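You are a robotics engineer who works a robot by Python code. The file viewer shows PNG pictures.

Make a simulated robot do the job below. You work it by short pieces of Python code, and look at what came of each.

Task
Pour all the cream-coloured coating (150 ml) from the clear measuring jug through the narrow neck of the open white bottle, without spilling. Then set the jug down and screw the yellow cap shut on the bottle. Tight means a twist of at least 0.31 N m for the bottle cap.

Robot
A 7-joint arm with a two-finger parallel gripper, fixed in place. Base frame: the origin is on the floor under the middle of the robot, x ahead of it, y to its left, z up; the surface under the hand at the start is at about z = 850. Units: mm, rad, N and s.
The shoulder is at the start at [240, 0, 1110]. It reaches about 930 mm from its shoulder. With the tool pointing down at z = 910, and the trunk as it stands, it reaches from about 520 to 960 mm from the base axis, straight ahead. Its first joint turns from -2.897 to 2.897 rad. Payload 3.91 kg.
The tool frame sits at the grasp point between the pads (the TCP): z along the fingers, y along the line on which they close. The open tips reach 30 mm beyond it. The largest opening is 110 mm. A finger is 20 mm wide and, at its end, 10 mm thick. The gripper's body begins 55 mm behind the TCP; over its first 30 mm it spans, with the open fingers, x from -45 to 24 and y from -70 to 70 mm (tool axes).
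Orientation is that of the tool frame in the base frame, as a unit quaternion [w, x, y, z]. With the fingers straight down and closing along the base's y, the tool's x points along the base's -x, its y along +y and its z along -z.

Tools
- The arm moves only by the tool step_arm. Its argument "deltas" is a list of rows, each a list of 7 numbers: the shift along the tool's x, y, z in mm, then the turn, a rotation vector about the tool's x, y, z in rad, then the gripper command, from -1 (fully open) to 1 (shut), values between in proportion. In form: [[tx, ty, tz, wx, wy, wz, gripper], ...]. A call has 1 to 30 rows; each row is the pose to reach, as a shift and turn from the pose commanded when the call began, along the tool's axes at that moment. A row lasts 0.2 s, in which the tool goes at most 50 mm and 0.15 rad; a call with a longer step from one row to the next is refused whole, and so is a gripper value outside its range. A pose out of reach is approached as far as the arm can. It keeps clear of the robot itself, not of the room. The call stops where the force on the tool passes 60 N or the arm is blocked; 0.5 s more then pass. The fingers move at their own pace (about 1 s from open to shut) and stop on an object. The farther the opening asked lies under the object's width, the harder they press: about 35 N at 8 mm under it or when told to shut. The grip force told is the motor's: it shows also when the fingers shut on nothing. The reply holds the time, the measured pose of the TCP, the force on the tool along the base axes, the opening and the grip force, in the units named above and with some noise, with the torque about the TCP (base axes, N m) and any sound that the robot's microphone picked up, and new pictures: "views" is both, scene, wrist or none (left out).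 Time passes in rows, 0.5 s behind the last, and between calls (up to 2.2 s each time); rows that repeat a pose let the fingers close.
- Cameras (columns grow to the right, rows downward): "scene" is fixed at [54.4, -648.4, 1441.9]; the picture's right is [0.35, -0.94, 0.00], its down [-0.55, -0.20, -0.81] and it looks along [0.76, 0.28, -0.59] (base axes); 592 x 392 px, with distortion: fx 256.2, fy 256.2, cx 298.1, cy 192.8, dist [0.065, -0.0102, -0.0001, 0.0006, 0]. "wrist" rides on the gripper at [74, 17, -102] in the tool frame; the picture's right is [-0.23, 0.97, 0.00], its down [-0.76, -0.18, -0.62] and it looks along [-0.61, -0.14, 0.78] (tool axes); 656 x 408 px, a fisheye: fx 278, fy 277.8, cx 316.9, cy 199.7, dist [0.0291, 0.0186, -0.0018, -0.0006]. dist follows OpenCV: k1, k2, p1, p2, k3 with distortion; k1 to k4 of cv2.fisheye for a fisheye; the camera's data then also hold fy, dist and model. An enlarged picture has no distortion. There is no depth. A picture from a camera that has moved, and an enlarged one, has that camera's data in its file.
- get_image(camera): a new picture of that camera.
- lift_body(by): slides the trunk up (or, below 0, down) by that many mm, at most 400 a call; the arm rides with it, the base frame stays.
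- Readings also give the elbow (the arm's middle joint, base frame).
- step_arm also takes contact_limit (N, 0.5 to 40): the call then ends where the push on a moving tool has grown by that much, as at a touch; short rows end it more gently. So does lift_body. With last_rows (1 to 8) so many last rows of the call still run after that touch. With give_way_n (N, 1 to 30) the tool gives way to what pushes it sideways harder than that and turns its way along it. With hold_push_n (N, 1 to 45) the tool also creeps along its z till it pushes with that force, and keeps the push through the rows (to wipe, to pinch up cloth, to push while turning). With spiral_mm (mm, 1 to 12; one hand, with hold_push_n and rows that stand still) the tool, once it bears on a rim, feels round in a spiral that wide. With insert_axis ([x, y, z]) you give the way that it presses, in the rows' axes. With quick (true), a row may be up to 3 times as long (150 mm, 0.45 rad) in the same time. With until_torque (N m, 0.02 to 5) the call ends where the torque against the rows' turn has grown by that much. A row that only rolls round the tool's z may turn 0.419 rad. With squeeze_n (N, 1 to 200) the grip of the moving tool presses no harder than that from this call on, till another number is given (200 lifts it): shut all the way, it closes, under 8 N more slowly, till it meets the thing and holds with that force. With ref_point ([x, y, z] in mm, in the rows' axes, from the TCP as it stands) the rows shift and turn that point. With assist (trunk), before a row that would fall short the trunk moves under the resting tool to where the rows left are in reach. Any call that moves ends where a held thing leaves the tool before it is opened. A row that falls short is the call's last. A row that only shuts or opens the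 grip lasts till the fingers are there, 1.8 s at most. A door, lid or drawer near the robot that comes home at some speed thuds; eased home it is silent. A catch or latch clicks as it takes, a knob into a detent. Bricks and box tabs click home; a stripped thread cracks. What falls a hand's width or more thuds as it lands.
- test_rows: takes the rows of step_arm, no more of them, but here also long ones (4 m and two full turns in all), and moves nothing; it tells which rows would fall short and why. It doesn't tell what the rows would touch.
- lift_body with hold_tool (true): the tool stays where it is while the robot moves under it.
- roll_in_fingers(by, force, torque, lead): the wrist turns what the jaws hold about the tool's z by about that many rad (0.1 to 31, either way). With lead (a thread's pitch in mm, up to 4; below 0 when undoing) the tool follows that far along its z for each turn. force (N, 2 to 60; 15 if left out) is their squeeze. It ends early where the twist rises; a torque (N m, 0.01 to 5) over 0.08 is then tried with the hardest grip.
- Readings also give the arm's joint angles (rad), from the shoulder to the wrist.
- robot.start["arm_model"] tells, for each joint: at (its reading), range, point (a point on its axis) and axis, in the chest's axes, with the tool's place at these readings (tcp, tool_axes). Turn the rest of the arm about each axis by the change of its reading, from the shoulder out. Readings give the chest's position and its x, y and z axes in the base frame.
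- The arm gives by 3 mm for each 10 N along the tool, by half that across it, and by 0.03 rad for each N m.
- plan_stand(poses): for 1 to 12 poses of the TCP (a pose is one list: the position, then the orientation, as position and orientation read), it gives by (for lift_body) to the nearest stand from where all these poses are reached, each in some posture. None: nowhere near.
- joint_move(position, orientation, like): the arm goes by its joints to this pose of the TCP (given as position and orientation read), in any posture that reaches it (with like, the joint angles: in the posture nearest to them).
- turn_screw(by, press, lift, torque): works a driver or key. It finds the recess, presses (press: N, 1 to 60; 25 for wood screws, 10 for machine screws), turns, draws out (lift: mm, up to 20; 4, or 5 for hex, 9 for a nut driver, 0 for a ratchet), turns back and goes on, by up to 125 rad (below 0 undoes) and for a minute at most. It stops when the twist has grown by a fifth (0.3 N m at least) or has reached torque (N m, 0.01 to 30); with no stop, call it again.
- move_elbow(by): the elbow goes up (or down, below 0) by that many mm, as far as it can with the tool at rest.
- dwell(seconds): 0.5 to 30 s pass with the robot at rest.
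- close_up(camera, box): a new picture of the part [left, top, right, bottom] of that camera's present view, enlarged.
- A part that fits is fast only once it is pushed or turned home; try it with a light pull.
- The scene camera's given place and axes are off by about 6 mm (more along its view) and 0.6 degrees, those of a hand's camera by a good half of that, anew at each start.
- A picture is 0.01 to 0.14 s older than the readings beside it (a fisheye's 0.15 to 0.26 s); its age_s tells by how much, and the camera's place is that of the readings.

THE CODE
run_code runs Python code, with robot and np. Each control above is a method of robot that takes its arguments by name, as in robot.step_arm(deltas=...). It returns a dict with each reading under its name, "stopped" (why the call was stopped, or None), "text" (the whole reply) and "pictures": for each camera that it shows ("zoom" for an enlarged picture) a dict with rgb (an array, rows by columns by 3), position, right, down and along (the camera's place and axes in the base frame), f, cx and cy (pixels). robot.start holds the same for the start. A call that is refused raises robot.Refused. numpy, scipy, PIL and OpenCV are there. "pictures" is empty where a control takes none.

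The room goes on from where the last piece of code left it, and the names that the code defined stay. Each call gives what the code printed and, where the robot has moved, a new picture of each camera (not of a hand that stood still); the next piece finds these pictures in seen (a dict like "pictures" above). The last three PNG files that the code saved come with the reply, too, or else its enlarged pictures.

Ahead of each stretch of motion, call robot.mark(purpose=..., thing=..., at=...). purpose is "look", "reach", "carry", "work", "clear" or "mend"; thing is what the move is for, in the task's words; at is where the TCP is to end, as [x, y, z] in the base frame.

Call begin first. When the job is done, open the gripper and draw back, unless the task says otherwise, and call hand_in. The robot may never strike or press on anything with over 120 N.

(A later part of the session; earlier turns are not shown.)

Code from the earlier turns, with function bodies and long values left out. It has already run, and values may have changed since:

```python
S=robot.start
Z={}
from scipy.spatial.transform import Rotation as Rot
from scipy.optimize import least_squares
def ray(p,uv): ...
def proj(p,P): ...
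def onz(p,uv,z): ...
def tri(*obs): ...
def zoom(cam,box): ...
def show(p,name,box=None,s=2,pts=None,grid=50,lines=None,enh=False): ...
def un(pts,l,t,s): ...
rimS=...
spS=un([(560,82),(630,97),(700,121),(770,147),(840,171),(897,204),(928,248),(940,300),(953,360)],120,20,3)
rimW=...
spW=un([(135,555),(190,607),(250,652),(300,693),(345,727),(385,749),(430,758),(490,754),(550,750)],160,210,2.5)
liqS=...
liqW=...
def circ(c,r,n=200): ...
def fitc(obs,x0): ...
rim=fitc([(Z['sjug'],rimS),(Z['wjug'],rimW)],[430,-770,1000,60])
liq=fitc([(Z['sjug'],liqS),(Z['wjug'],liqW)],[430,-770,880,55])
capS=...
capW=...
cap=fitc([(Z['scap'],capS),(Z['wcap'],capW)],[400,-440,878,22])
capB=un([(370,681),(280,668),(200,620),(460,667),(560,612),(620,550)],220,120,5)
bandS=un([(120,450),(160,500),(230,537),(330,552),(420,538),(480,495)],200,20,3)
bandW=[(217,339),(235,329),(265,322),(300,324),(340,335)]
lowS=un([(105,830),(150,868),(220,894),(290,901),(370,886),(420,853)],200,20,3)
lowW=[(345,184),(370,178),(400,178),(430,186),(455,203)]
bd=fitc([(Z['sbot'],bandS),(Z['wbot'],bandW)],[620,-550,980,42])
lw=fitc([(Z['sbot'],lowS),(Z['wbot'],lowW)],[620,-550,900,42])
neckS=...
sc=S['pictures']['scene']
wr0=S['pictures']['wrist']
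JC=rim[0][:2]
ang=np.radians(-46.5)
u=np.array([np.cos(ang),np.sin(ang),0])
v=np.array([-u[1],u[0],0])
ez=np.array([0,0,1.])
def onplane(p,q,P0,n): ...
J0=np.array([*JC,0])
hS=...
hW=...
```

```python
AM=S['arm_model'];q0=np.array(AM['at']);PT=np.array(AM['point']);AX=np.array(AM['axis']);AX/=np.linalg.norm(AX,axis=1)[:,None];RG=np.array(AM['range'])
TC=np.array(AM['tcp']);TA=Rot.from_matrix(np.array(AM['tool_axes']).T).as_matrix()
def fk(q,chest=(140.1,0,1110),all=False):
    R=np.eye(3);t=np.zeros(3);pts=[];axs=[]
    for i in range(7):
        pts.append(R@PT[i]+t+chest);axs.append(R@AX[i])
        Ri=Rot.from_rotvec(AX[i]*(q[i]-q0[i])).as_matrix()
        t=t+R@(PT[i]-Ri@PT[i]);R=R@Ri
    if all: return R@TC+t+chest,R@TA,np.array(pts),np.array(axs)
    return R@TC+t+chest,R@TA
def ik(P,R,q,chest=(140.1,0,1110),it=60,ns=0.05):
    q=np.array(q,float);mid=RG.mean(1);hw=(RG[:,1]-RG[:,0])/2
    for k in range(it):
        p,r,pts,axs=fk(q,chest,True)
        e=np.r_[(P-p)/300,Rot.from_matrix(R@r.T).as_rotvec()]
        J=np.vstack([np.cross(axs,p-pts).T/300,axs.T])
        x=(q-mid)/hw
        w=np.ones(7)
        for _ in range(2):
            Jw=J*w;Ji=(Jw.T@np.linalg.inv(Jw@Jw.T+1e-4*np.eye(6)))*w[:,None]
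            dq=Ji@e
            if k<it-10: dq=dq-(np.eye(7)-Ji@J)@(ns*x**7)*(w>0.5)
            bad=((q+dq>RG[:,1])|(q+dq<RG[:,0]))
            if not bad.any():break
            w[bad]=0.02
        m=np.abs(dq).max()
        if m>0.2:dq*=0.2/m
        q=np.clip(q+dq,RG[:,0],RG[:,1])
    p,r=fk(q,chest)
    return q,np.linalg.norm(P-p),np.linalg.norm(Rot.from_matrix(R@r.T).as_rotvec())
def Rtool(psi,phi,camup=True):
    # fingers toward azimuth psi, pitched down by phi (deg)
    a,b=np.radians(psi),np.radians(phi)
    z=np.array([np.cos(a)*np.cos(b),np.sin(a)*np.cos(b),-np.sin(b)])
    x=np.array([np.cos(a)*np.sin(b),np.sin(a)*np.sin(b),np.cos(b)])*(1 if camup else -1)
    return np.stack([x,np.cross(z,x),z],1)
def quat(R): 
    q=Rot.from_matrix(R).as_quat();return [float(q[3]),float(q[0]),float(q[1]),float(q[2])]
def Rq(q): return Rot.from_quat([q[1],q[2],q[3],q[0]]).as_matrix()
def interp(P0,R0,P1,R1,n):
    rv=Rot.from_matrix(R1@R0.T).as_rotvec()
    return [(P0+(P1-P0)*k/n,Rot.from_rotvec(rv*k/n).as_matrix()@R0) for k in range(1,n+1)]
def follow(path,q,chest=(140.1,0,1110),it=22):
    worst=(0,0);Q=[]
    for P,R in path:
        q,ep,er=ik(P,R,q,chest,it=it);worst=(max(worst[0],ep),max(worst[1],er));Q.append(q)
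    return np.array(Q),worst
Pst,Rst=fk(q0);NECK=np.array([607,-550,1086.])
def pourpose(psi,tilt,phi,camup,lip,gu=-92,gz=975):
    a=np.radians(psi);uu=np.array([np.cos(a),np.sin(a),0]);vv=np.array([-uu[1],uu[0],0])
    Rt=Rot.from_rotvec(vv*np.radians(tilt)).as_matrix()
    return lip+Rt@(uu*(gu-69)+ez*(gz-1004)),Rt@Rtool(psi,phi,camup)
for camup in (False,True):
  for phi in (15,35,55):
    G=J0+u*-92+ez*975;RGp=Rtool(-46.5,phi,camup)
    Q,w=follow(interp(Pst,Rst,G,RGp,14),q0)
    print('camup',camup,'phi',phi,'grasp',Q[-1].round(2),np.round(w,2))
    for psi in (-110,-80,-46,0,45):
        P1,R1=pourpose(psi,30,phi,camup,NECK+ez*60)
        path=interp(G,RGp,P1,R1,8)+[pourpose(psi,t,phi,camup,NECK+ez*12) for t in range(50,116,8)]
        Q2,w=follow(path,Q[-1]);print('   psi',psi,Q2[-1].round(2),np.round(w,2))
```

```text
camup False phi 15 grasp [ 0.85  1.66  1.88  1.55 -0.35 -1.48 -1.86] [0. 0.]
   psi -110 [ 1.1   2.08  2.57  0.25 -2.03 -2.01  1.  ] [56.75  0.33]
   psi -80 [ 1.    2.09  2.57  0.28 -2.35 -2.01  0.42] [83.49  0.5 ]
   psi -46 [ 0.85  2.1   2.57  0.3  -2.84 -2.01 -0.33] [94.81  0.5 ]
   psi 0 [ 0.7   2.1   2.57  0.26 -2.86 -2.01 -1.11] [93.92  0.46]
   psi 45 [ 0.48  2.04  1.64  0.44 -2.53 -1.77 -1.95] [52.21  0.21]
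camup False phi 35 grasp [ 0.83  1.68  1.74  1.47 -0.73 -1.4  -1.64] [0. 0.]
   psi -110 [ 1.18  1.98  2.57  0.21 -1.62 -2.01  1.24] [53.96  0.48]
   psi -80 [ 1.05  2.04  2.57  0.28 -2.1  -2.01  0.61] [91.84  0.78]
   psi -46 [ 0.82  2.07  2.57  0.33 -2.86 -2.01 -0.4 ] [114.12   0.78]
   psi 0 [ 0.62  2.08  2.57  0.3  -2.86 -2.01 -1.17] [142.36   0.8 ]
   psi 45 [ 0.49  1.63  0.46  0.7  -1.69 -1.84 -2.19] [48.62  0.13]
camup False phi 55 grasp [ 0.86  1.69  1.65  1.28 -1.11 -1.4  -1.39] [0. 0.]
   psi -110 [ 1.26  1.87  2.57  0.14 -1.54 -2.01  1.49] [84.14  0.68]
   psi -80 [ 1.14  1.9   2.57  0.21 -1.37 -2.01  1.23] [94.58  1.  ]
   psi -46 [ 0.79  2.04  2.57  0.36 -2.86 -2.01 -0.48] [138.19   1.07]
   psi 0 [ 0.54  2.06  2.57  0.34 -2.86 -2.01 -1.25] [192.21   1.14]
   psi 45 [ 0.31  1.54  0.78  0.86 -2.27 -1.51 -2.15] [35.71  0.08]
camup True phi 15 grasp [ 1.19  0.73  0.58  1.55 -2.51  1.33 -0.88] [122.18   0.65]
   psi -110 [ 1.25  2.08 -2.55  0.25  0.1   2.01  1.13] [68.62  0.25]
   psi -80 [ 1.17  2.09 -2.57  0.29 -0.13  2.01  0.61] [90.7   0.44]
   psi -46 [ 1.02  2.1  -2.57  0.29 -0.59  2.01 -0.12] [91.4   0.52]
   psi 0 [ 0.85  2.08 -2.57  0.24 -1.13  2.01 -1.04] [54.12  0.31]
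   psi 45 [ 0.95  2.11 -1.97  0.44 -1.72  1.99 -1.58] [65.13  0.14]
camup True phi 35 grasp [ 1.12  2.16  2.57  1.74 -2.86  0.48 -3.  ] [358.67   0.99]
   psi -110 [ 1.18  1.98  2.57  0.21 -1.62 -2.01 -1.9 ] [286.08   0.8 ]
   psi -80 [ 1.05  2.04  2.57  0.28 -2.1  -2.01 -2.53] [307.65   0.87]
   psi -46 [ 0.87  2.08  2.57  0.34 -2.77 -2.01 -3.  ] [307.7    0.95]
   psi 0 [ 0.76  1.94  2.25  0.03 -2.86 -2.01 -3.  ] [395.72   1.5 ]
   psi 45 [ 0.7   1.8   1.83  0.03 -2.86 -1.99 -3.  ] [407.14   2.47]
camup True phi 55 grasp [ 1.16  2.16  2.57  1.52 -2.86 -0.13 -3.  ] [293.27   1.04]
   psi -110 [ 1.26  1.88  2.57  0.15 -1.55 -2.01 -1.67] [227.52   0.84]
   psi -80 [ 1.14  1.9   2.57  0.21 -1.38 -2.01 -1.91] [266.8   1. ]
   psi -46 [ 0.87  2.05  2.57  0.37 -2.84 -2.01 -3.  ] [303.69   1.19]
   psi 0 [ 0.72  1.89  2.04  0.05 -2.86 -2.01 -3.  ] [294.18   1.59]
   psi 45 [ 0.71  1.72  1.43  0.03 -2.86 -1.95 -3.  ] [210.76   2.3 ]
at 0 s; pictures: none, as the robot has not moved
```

```python
def jugpose(psi,tilt,phi,camup,tcp): return tcp,pourpose(psi,tilt,phi,camup,NECK)[1]
def rows_for(path,P0,R0,g):
    out=[]
    for i,(P,R) in enumerate(path):
        gi=g[i] if np.ndim(g) else g
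        out.append([*map(float,R0.T@(P-P0)),*map(float,Rot.from_matrix(R0.T@R).as_rotvec()),float(gi)])
    return out
for phi in (60,70,80):
    G=J0+u*-92+ez*970;RGp=Rtool(-46.5,phi,False)
    pa=interp(Pst,Rst,G,RGp,14)
    Q,w=follow(pa,q0)
    print('phi',phi,'grasp',Q[-1].round(2),np.round(w,2))
    for psi in (45,60,75,90,105):
        P1,R1=pourpose(psi,45,phi,False,NECK+ez*40,gz=970)
        Pa=G+ez*120
        path=[(Pa,RGp)]+[jugpose(-46.5+(psi+46.5)*s,45*s*s,phi,False,Pa+(P1-Pa)*s) for s in np.linspace(0.1,1,10)]+[pourpose(psi,t,phi,False,NECK+ez*12,gz=970) for t in (60,70,80,90,100,110,120)]
        Q2,w=follow(path,Q[-1]);print('   psi',psi,Q2[-6].round(2),Q2[-1].round(2),np.round(w,2), 'min q7',Q2[:,6].min().round(2))
        if phi==70 and psi in (60,90):
            r=robot.test_rows(deltas=rows_for(pa[3::5]+[pa[-1]]+path,Pst,Rst,0));print(r['text'])
```

```text
phi 60 grasp [ 0.87  1.69  1.64  1.22 -1.2  -1.4  -1.32] [0. 0.]
   psi 45 [ 0.65  1.89  1.16  0.53 -2.01 -1.69 -2.18] [ 0.33  1.41  0.62  0.92 -2.25 -1.47 -2.15] [24.11  0.05] min q7 -2.21
   psi 60 [ 0.92  1.96  0.    0.04 -0.64 -1.7  -2.15] [ 0.55  1.8  -1.77  0.03  0.2  -1.65 -1.81] [101.07   0.09] min q7 -2.3
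   psi 75 [ 0.82  1.62  0.27  0.77 -0.85 -1.78 -2.63] [ 0.74  1.04 -0.17  1.62 -1.16 -1.51 -2.63] [53.98  0.12] min q7 -2.71
   psi 90 [ 0.86  1.59  0.2   0.84 -0.61 -1.76 -2.81] [ 1.    1.   -0.4   1.84 -0.74 -1.56 -2.68] [63.93  0.14] min q7 -2.83
   psi 105 [ 0.96  2.01 -0.98  0.03  0.75 -1.4  -2.82] [ 0.68  2.14 -0.02  0.03 -1.08 -1.12 -2.11] [269.26   0.38] min q7 -2.82
phi 70 grasp [ 0.92  1.69  1.62  1.05 -1.38 -1.45 -1.18] [0. 0.]
   psi 45 [ 0.69  1.65  0.53  0.7  -1.53 -1.77 -2.28] [ 0.51  1.25  0.19  0.98 -1.99 -1.53 -2.22] [21.46  0.05] min q7 -2.29
   psi 60 [ 0.95  1.54 -0.15  0.86 -0.68 -1.91 -2.36] [ 0.89  1.14 -0.48  1.36 -1.29 -1.67 -2.39] [33.7   0.07] min q7 -2.42
would fall short: row 9, 10, 11, 12, 13, 14, 15, 16 (row 9: the arm is stretched; short by 19.0 mm and 0.175 rad; another posture of the arm reaches the last pose; with assist the robot looks for a place from which the rows are in reach)
   psi 75 [ 0.47  1.7   0.94  0.97 -1.63 -1.34 -2.78] [ 0.13  1.1   0.67  1.65 -1.77 -0.8  -2.61] [44.13  0.1 ] min q7 -2.82
   psi 90 [ 0.91  2.   -0.07  0.03 -0.45 -1.36 -2.51] [ 0.61  1.92 -0.01  0.03 -1.62 -1.32 -1.66] [200.84   0.44] min q7 -2.71
would fall short: row 8, 9, 10, 11, 12, 13, 14, 15, 16 (row 8: the arm is stretched; short by 17.0 mm and 0.157 rad; another posture of the arm reaches the last pose; with assist the robot looks for a place from which the rows are in reach)
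   psi 105 [ 1.    1.43 -0.1   1.11 -0.18 -1.7  -2.88] [ 1.41  1.   -0.73  2.02 -0.39 -1.37 -2.49] [55.31  0.12] min q7 -2.91
phi 80 grasp [ 1.    1.69  1.61  0.84 -1.54 -1.53 -1.03] [0. 0.]
   psi 45 [ 0.46  1.74  1.09  0.81 -2.24 -1.44 -2.22] [ 0.39  1.22  0.46  1.02 -2.35 -1.33 -2.09] [21.07  0.05] min q7 -2.22
   psi 60 [ 0.86  1.93  0.8   0.03 -1.76 -1.56 -2.04] [ 0.64  1.72  0.91  0.03 -2.82 -1.67 -1.65] [73.72  0.29] min q7 -2.25
   psi 75 [ 0.27  1.91  1.43  1.12 -2.26 -0.87 -2.66] [-0.01  1.17  0.94  1.66 -2.24 -0.48 -2.25] [37.12  0.09] min q7 -2.66
   psi 90 [ 0.84  1.34  0.09  1.22 -0.65 -1.58 -2.83] [ 1.1   0.87 -0.51  1.87 -0.95 -1.21 -2.51] [41.83  0.09] min q7 -2.83
   psi 105 [ 1.1   1.33 -0.26  1.28 -0.1  -1.61 -2.79] [ 1.49  0.97 -0.83  2.02 -0.54 -1.2  -2.36] [43.67  0.1 ] min q7 -2.86
at 0 s; pictures: scene, wrist
```

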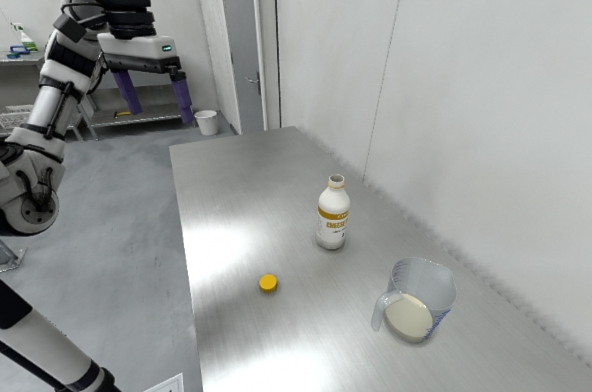

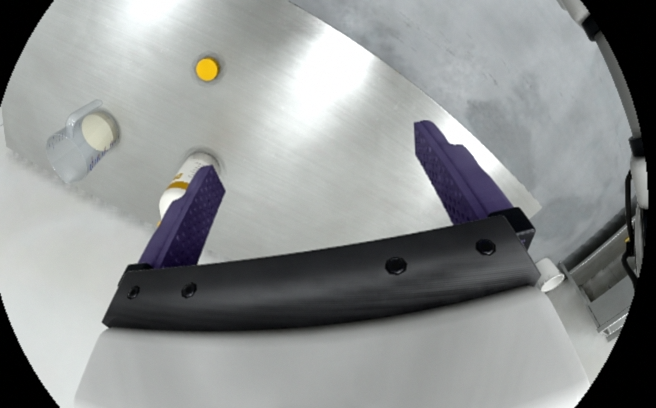

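```python
for q4 in (0.035,0.1,0.2,0.3,0.5,0.7,0.9):
    q=q0.copy();q[3]=q4;p,r,pts,_=fk(q,all=True);print(q4,np.linalg.norm(pts[5]-pts[1]).round(1),end='; ')
print()
# jug point cloud in jug frame (u,v,z rel. rim height)
def jugcloud():
    P=[]
    for h in np.linspace(-142,0,15):
        for t in np.linspace(-np.pi,np.pi,36,endpoint=False):
            r=50+8*(h+142)/142+11.5*np.exp(-(t/0.3)**2)*max(0,1+h/28)
            P.append((r*np.cos(t),r*np.sin(t),h))
    return np.array(P)
JP=jugcloud()
def bottle_dist(P,top=NECK):
    r=np.hypot(P[:,0]-top[0],P[:,1]-top[1]);h=P[:,2]-top[2]
    hs=np.linspace(-224,0,113);rs=np.interp(hs,[-224,-75,-55,-22,-15,0],[43,43,39,22,22,19])
    d=np.hypot(np.maximum(r[:,None]-rs[None],0),h[:,None]-hs[None]);return d.min()
def jug_in_world(P,R,phi,gz=970):
    Rj=R@Rtool(0,phi,False).T
    return (JP-np.array([-92,0,gz-1004]))@Rj.T+P
CH=(140.1,0,1167)
for phi in (75,82,90):
    G=J0+u*-92+ez*970;RGp=Rtool(-46.5,phi,False)
    pa=interp(Pst+ez*57,Rst,G,RGp,14)
    Q,w=follow(pa,q0,CH)
    print('phi',phi,'grasp',Q[-1].round(2),np.round(w,2))
    for psi in (60,75,90,105):
        P1,R1=pourpose(psi,55,phi,False,NECK+ez*25-15*np.array([np.cos(np.radians(psi)),np.sin(np.radians(psi)),0]),gz=970)
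        W0=G+ez*40-205*RGp[:,2];W1=P1-205*R1[:,2]
        path=[(G+ez*40,RGp)]
        for s in np.linspace(0.1,1,10):
            R=pourpose(-46.5+(psi+46.5)*min(1,s/0.8),55*s**1.5,phi,False,NECK)[1]
            W=W0+(W1-W0)*np.array([s**1.5,s**0.8,s**0.5])
            path.append((W+205*R[:,2],R))
        cl=[round(bottle_dist(jug_in_world(P,R,phi))) for P,R in path]
        path+=[pourpose(psi,t,phi,False,NECK+ez*12,gz=970) for t in (60,70,80,90,100,110,120)]
        Q2,w=follow(path,Q[-1],CH);print('   psi',psi,Q2[-6].round(2),Q2[-1].round(2),np.round(w,2), 'min q7',Q2[:,6].min().round(2),'min q4',Q2[:,3].min().round(2),cl)
```

```text
0.035 721.2; 0.1 722.7; 0.2 723.5; 0.3 722.6; 0.5 715.2; 0.7 700.6; 0.9 679.1; 
phi 75 grasp [ 0.95  1.61  1.65  0.97 -1.42 -1.41 -1.13] [0. 0.]
   psi 60 [ 0.38  1.62  1.07  1.06 -1.94 -1.25 -2.5 ] [ 0.2   1.04  0.64  1.4  -2.19 -1.01 -2.16] [0. 0.] min q7 -2.69 min q4 0.75 [182, 133, 89, 59, 41, 28, 32, 30, 22, 17, 24]
   psi 75 [ 0.32  1.66  1.16  1.17 -1.81 -1.07 -2.79] [ 0.    1.03  0.89  1.68 -2.03 -0.61 -2.34] [0. 0.] min q7 -2.93 min q4 0.74 [182, 128, 82, 53, 34, 36, 39, 34, 21, 16, 24]
   psi 90 [ 0.26  2.1   1.78  1.25 -2.31 -0.6  -2.93] [-0.25  1.48  1.41  1.9  -2.21  0.11 -2.44] [2.6  0.01] min q7 -3.0 min q4 0.73 [182, 124, 76, 48, 37, 45, 47, 38, 18, 13, 24]
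   psi 105 [ 0.37  2.16  2.13  1.26 -2.53 -0.43 -3.  ] [-0.23  1.85  1.65  2.05 -2.6   0.66 -2.3 ] [93.82  0.19] min q7 -3.0 min q4 0.73 [182, 120, 70, 45, 44, 51, 50, 36, 13, 6, 24]
phi 82 grasp [ 1.01  1.61  1.64  0.81 -1.53 -1.47 -1.01] [0. 0.]
   psi 60 [ 0.35  1.56  1.05  1.12 -1.97 -1.16 -2.48] [ 0.25  0.97  0.57  1.41 -2.23 -0.99 -2.09] [0. 0.] min q7 -2.68 min q4 0.79 [182, 134, 94, 66, 47, 33, 33, 31, 22, 16, 24]
   psi 75 [ 0.28  1.61  1.16  1.25 -1.83 -0.94 -2.78] [ 0.07  0.94  0.81  1.68 -2.09 -0.59 -2.2 ] [0. 0.] min q7 -2.94 min q4 0.79 [182, 131, 88, 62, 42, 40, 43, 35, 20, 16, 24]
   psi 90 [ 0.2   2.05  1.73  1.34 -2.23 -0.46 -2.97] [-0.19  1.25  1.3   1.89 -2.08  0.05 -2.38] [5.01 0.01] min q7 -3.0 min q4 0.79 [182, 127, 83, 59, 43, 51, 49, 38, 17, 14, 24]
   psi 105 [ 0.33  2.16  2.14  1.36 -2.56 -0.23 -3.  ] [-0.21  1.7   1.62  2.03 -2.44  0.69 -2.29] [87.47  0.17] min q7 -3.0 min q4 0.79 [182, 124, 79, 57, 50, 57, 53, 38, 11, 9, 24]
phi 90 grasp [ 1.13  1.6   1.64  0.53 -1.64 -1.56 -0.84] [0. 0.]
   psi 60 [ 0.32  1.49  1.02  1.18 -2.01 -1.06 -2.43] [ 0.33  0.9   0.48  1.4  -2.29 -0.97 -2.  ] [0. 0.] min q7 -2.66 min q4 0.5 [182, 136, 100, 75, 58, 42, 39, 33, 22, 16, 24]
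   psi 75 [ 0.23  1.56  1.17  1.31 -1.86 -0.8  -2.73] [ 0.17  0.84  0.69  1.66 -2.18 -0.6  -2.03] [0. 0.] min q7 -2.94 min q4 0.5 [182, 134, 96, 72, 54, 49, 48, 36, 21, 15, 24]
   psi 90 [ 0.17  2.05  1.77  1.41 -2.32 -0.26 -2.88] [-0.03  0.92  1.02  1.86 -1.94 -0.14 -2.24] [3.71 0.01] min q7 -3.0 min q4 0.5 [182, 131, 92, 71, 55, 57, 53, 38, 17, 14, 24]
   psi 105 [ 0.3   2.16  2.15  1.45 -2.59 -0.01 -3.  ] [-0.18  1.55  1.59  1.99 -2.23  0.72 -2.32] [105.19   0.17] min q7 -3.0 min q4 0.5 [182, 129, 90, 71, 61, 65, 58, 40, 11, 10, 24]
at 0 s; pictures: none, as the robot has not moved
```

```python
def dirv(psi): return np.array([np.cos(np.radians(psi)),np.sin(np.radians(psi)),0])
def plan(phi,psi):
    G=J0+u*-92+ez*970;RGp=Rtool(-46.5,phi,False)
    P1,R1=pourpose(psi,55,phi,False,NECK+ez*30-15*dirv(psi),gz=970)
    W0=G+ez*40-205*RGp[:,2];W1=P1-205*R1[:,2]
    path=[(G+ez*40,RGp)]
    for s in np.linspace(0.125,1,8):
        R=pourpose(-46.5+(psi+46.5)*min(1,s/0.85),55*s**1.5,phi,False,NECK)[1]
        W=W0+(W1-W0)*np.array([s**1.7,s**0.8,s**0.5])
        path.append((W+205*R[:,2],R))
    path+=[pourpose(psi,t,phi,False,NECK+ez*12,gz=970) for t in (65,75,85,95,105,115,125)]
    return [(G+ez*100,RGp),(G,RGp)]+path
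for dz in (0,55):
  for phi in (75,83):
    for psi in (50,60,70):
        pth=[(P-ez*dz,R) for P,R in plan(phi,psi)]
        print(dz,phi,psi,robot.test_rows(deltas=rows_for(pth,Pst,Rst,0))['text'][:200])
```

```text
0 75 50 every row is in reach
0 75 60 every row is in reach
0 75 70 every row is in reach
0 83 50 every row is in reach
0 83 60 every row is in reach
0 83 70 every row is in reach
55 75 50 every row is in reach
55 75 60 every row is in reach
55 75 70 every row is in reach
55 83 50 every row is in reach
55 83 60 every row is in reach
55 83 70 every row is in reach
at 0 s; pictures: scene, wrist
```

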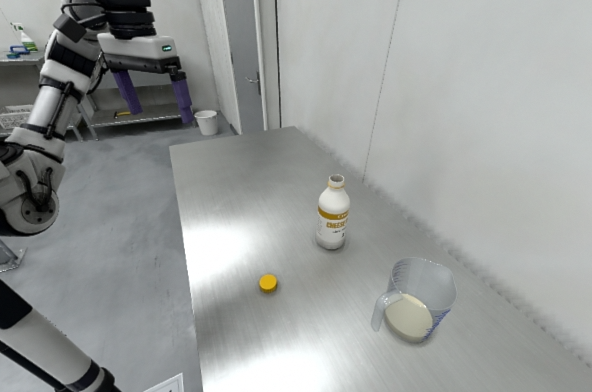

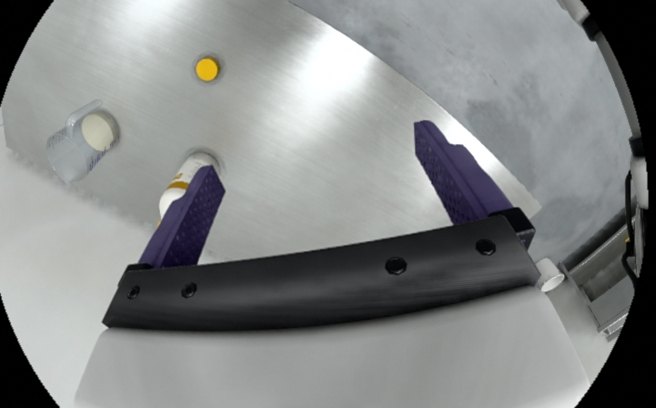

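```python
from scipy.spatial.transform import Slerp
CMD=[np.array(S['position'],float),Rq(S['orientation'])]
CMD[1]=Rtool(0,90,False)
LOG=[]
def gv(w): return float(np.clip(1-2*w/110,-1,1))
def meas(r): return np.array(r['position'],float),Rq(r['orientation'])
def brief(r):
    print({k:r.get(k) for k in ('time_s','stopped','position','orientation','force','wrist_torque','opening','grasp_force','joint angles','chest position')})
    for line in r['text'].split('\n'):
        if line.split(':')[0] not in ('time_s','position','orientation','force','wrist_torque','opening','grasp_force','joint angles','elbow','chest position','chest axes','trunk travel left (down, up)'): print('  >>',line)
def run(path,g,views='none',**kw):
    rows=rows_for(path,CMD[0],CMD[1],g)
    a=dict(deltas=rows,**kw)
    if views!='none':a['views']=views
    r=robot.step_arm(**a)
    if r['stopped'] or 'hold_push_n' in kw or 'give_way_n' in kw: CMD[0],CMD[1]=meas(r)
    else: CMD[0],CMD[1]=path[-1][0].copy(),path[-1][1].copy()
    LOG.append(r);brief(r)
    P,R=meas(r);print('  err',P-path[-1][0],Rot.from_matrix(R@path[-1][1].T).as_rotvec())
    return r
def ease(n,a=0.3):
    t=(np.arange(n)+0.5)/n;w=np.minimum(1,np.minimum(t,1-t)/a);w=np.sin(w*np.pi/2);s=np.cumsum(w);return s/s[-1]
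def line(P1,R1,n,P0=None,R0=None):
    P0=CMD[0] if P0 is None else P0;R0=CMD[1] if R0 is None else R0
    rv=Rot.from_matrix(R1@R0.T).as_rotvec()
    return [(P0+(P1-P0)*s,Rot.from_rotvec(rv*s).as_matrix()@R0) for s in ease(n)]
def wcam(P,R):
    Pm,Rm=meas(S);c=dict(wr0)
    for k in ('right','down','along'): c[k]=R@Rm.T@wr0[k]
    c['position']=P+R@Rm.T@(wr0['position']-Pm);return c
PHI=82
Pm=np.array([400,-460,1200.]);Rm=Rtool(-30,82,False)
c=wcam(Pm,Rm)
print('neck',proj(c,NECK),'base',proj(c,[607,-550,860]),'jug',proj(c,[430,-768,1004]),'cap',proj(c,[400,-441,878]))
print('fingers',proj(c,[Pm+Rm@np.array(q) for q in [(10,28,30),(10,38,30),(10,44,0),(10,44,-30),(10,-28,30),(10,-44,-30)]]))
robot.mark(purpose='reach',thing='measuring jug',at=[367,-702,970])
r1=run(line(Pm,Rm,9),gv(56),views='both')
Z['m_neck']=None
```

```text
neck [[371.126 243.845]] base [[350.969 144.521]] jug [[188.412 211.6  ]] cap [[319.411  23.567]]
fingers [[365.078 131.485]
 [383.704 128.09 ]
 [410.917 154.007]
 [433.737 196.405]
 [263.14  152.962]
 [203.785 236.525]]
{'time_s': 2.3, 'stopped': None, 'position': [398.5, -461.5, 1199.9], 'orientation': [0.066, 0.256, 0.964, -0.019], 'force': [-0.4, 0.2, 1.2], 'wrist_torque': [0.0, 0.03, 0.05], 'opening': 56.5, 'grasp_force': 0.1, 'joint angles': [0.34, 2.065, 1.244, 1.609, -1.951, -1.834, -1.548], 'chest position': [140.1, 0.1, 1110.1]}
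  >> joints allow a turn about the tool's z of: [4.538, -1.396]
  err [-1.5 -1.5 -0.1] [-0.001  0.003  0.004]
at 2 s; pictures: scene, wrist
```

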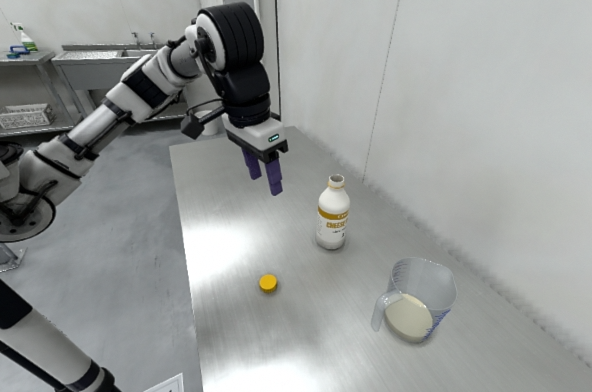

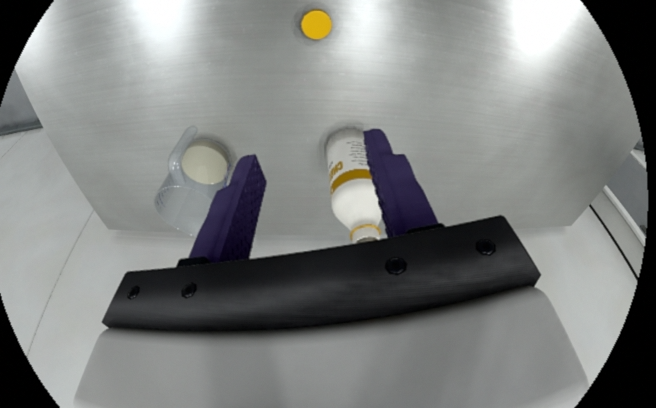

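```python
Z['m_neck']=zoom('wrist',[332,195,402,265])
Z['m_bot']=zoom('wrist',[300,115,420,245])
Z['m_cap']=zoom('wrist',[285,0,349,64])
Z['m_jug']=zoom('wrist',[140,118,260,238])
Z['m_grip']=zoom('scene',[215,112,305,202])
Z['m_w']=seen['wrist']
print(Z['m_neck']['position'],seen['wrist']['position'],r1['pictures']['wrist']['position'])
show(Z['m_neck'],'a.png',s=1.5)
show(Z['m_jug'],'b.png',s=1.7,enh=True)
show(Z['m_grip'],'c.png',box=[100,0,500,393],s=2.5,enh=True)
```

```text
[ 332.  -402.  1289.9] [ 332.  -402.  1289.9] [ 332.  -402.  1289.9]
at 2 s; pictures: a.png, b.png, c.png
```

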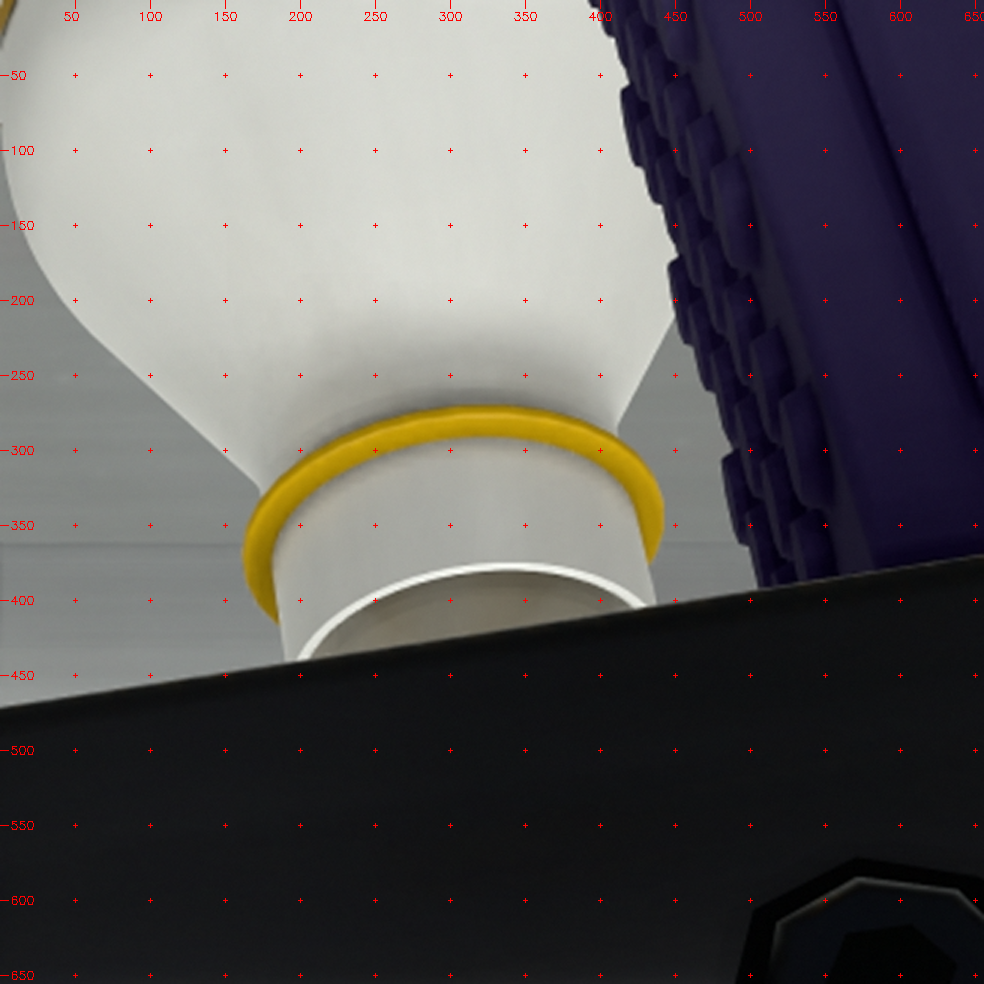

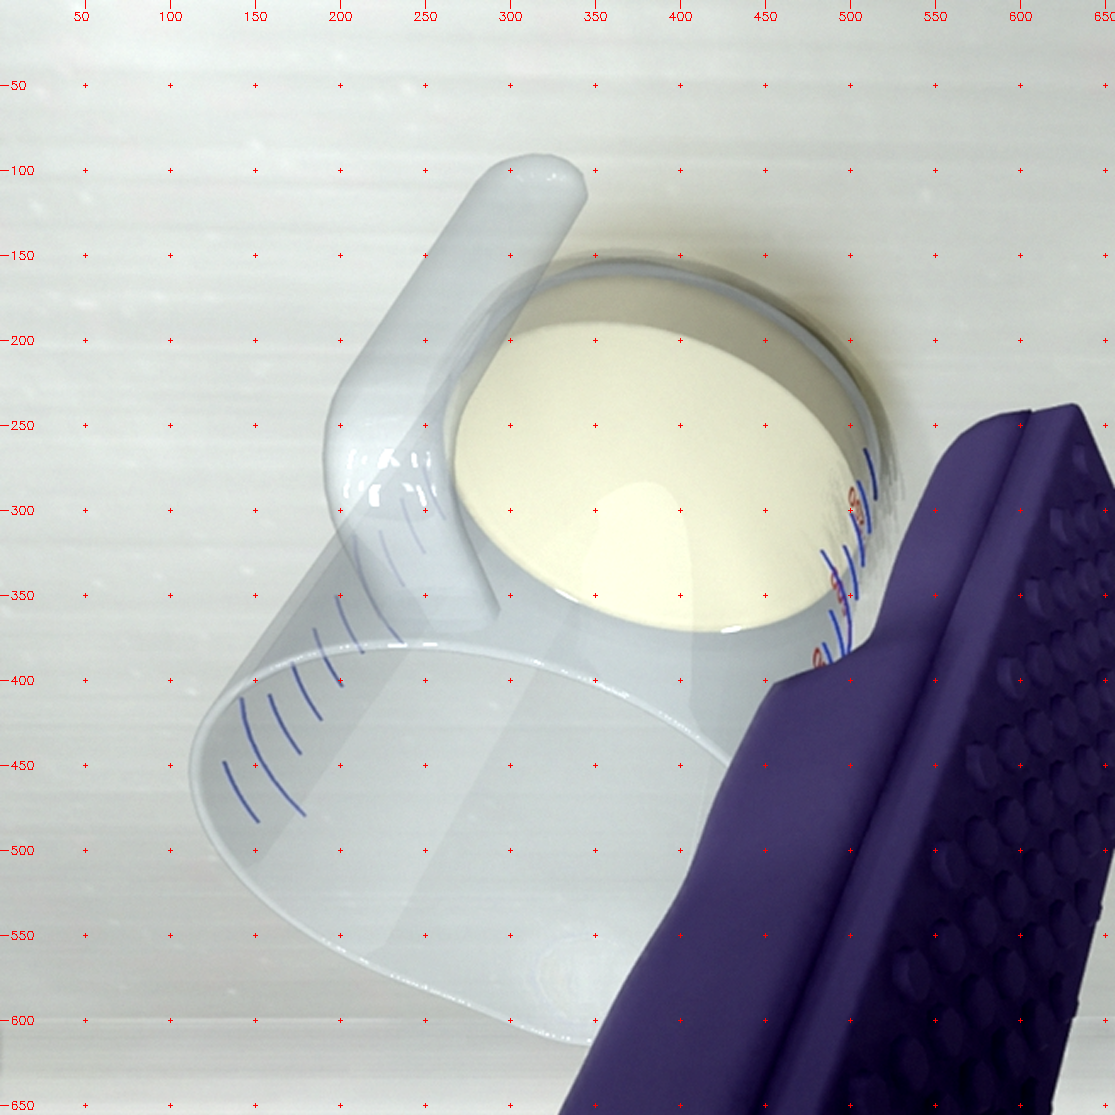

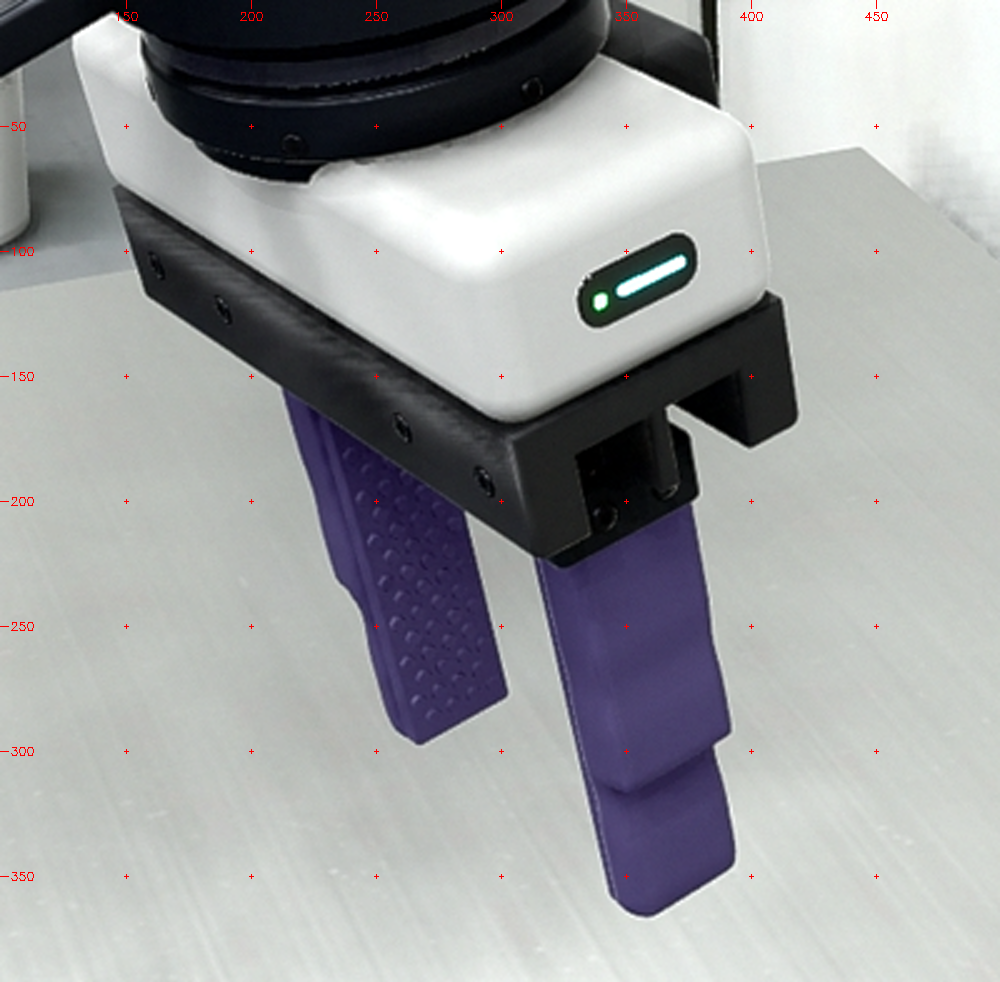

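```python
from scipy import ndimage as ndi
def blob_center(p,uv,r):
    # centre of a dark screw hole
    return np.array(uv,float)
Z['w_scr1']=zoom('wrist',[370,225,510,290]);Z['w_scr2']=zoom('wrist',[110,265,220,320])
show(Z['w_scr1'],'a.png',s=1.6,enh=True);show(Z['w_scr2'],'b.png',s=1.6,enh=True)
Z['m_tips']=zoom('wrist',[225,115,405,205])
im=Z['m_tips'];show(im,'c.png',s=2,enh=True)
```

```text
at 2 s; pictures: a.png, b.png, c.png
```

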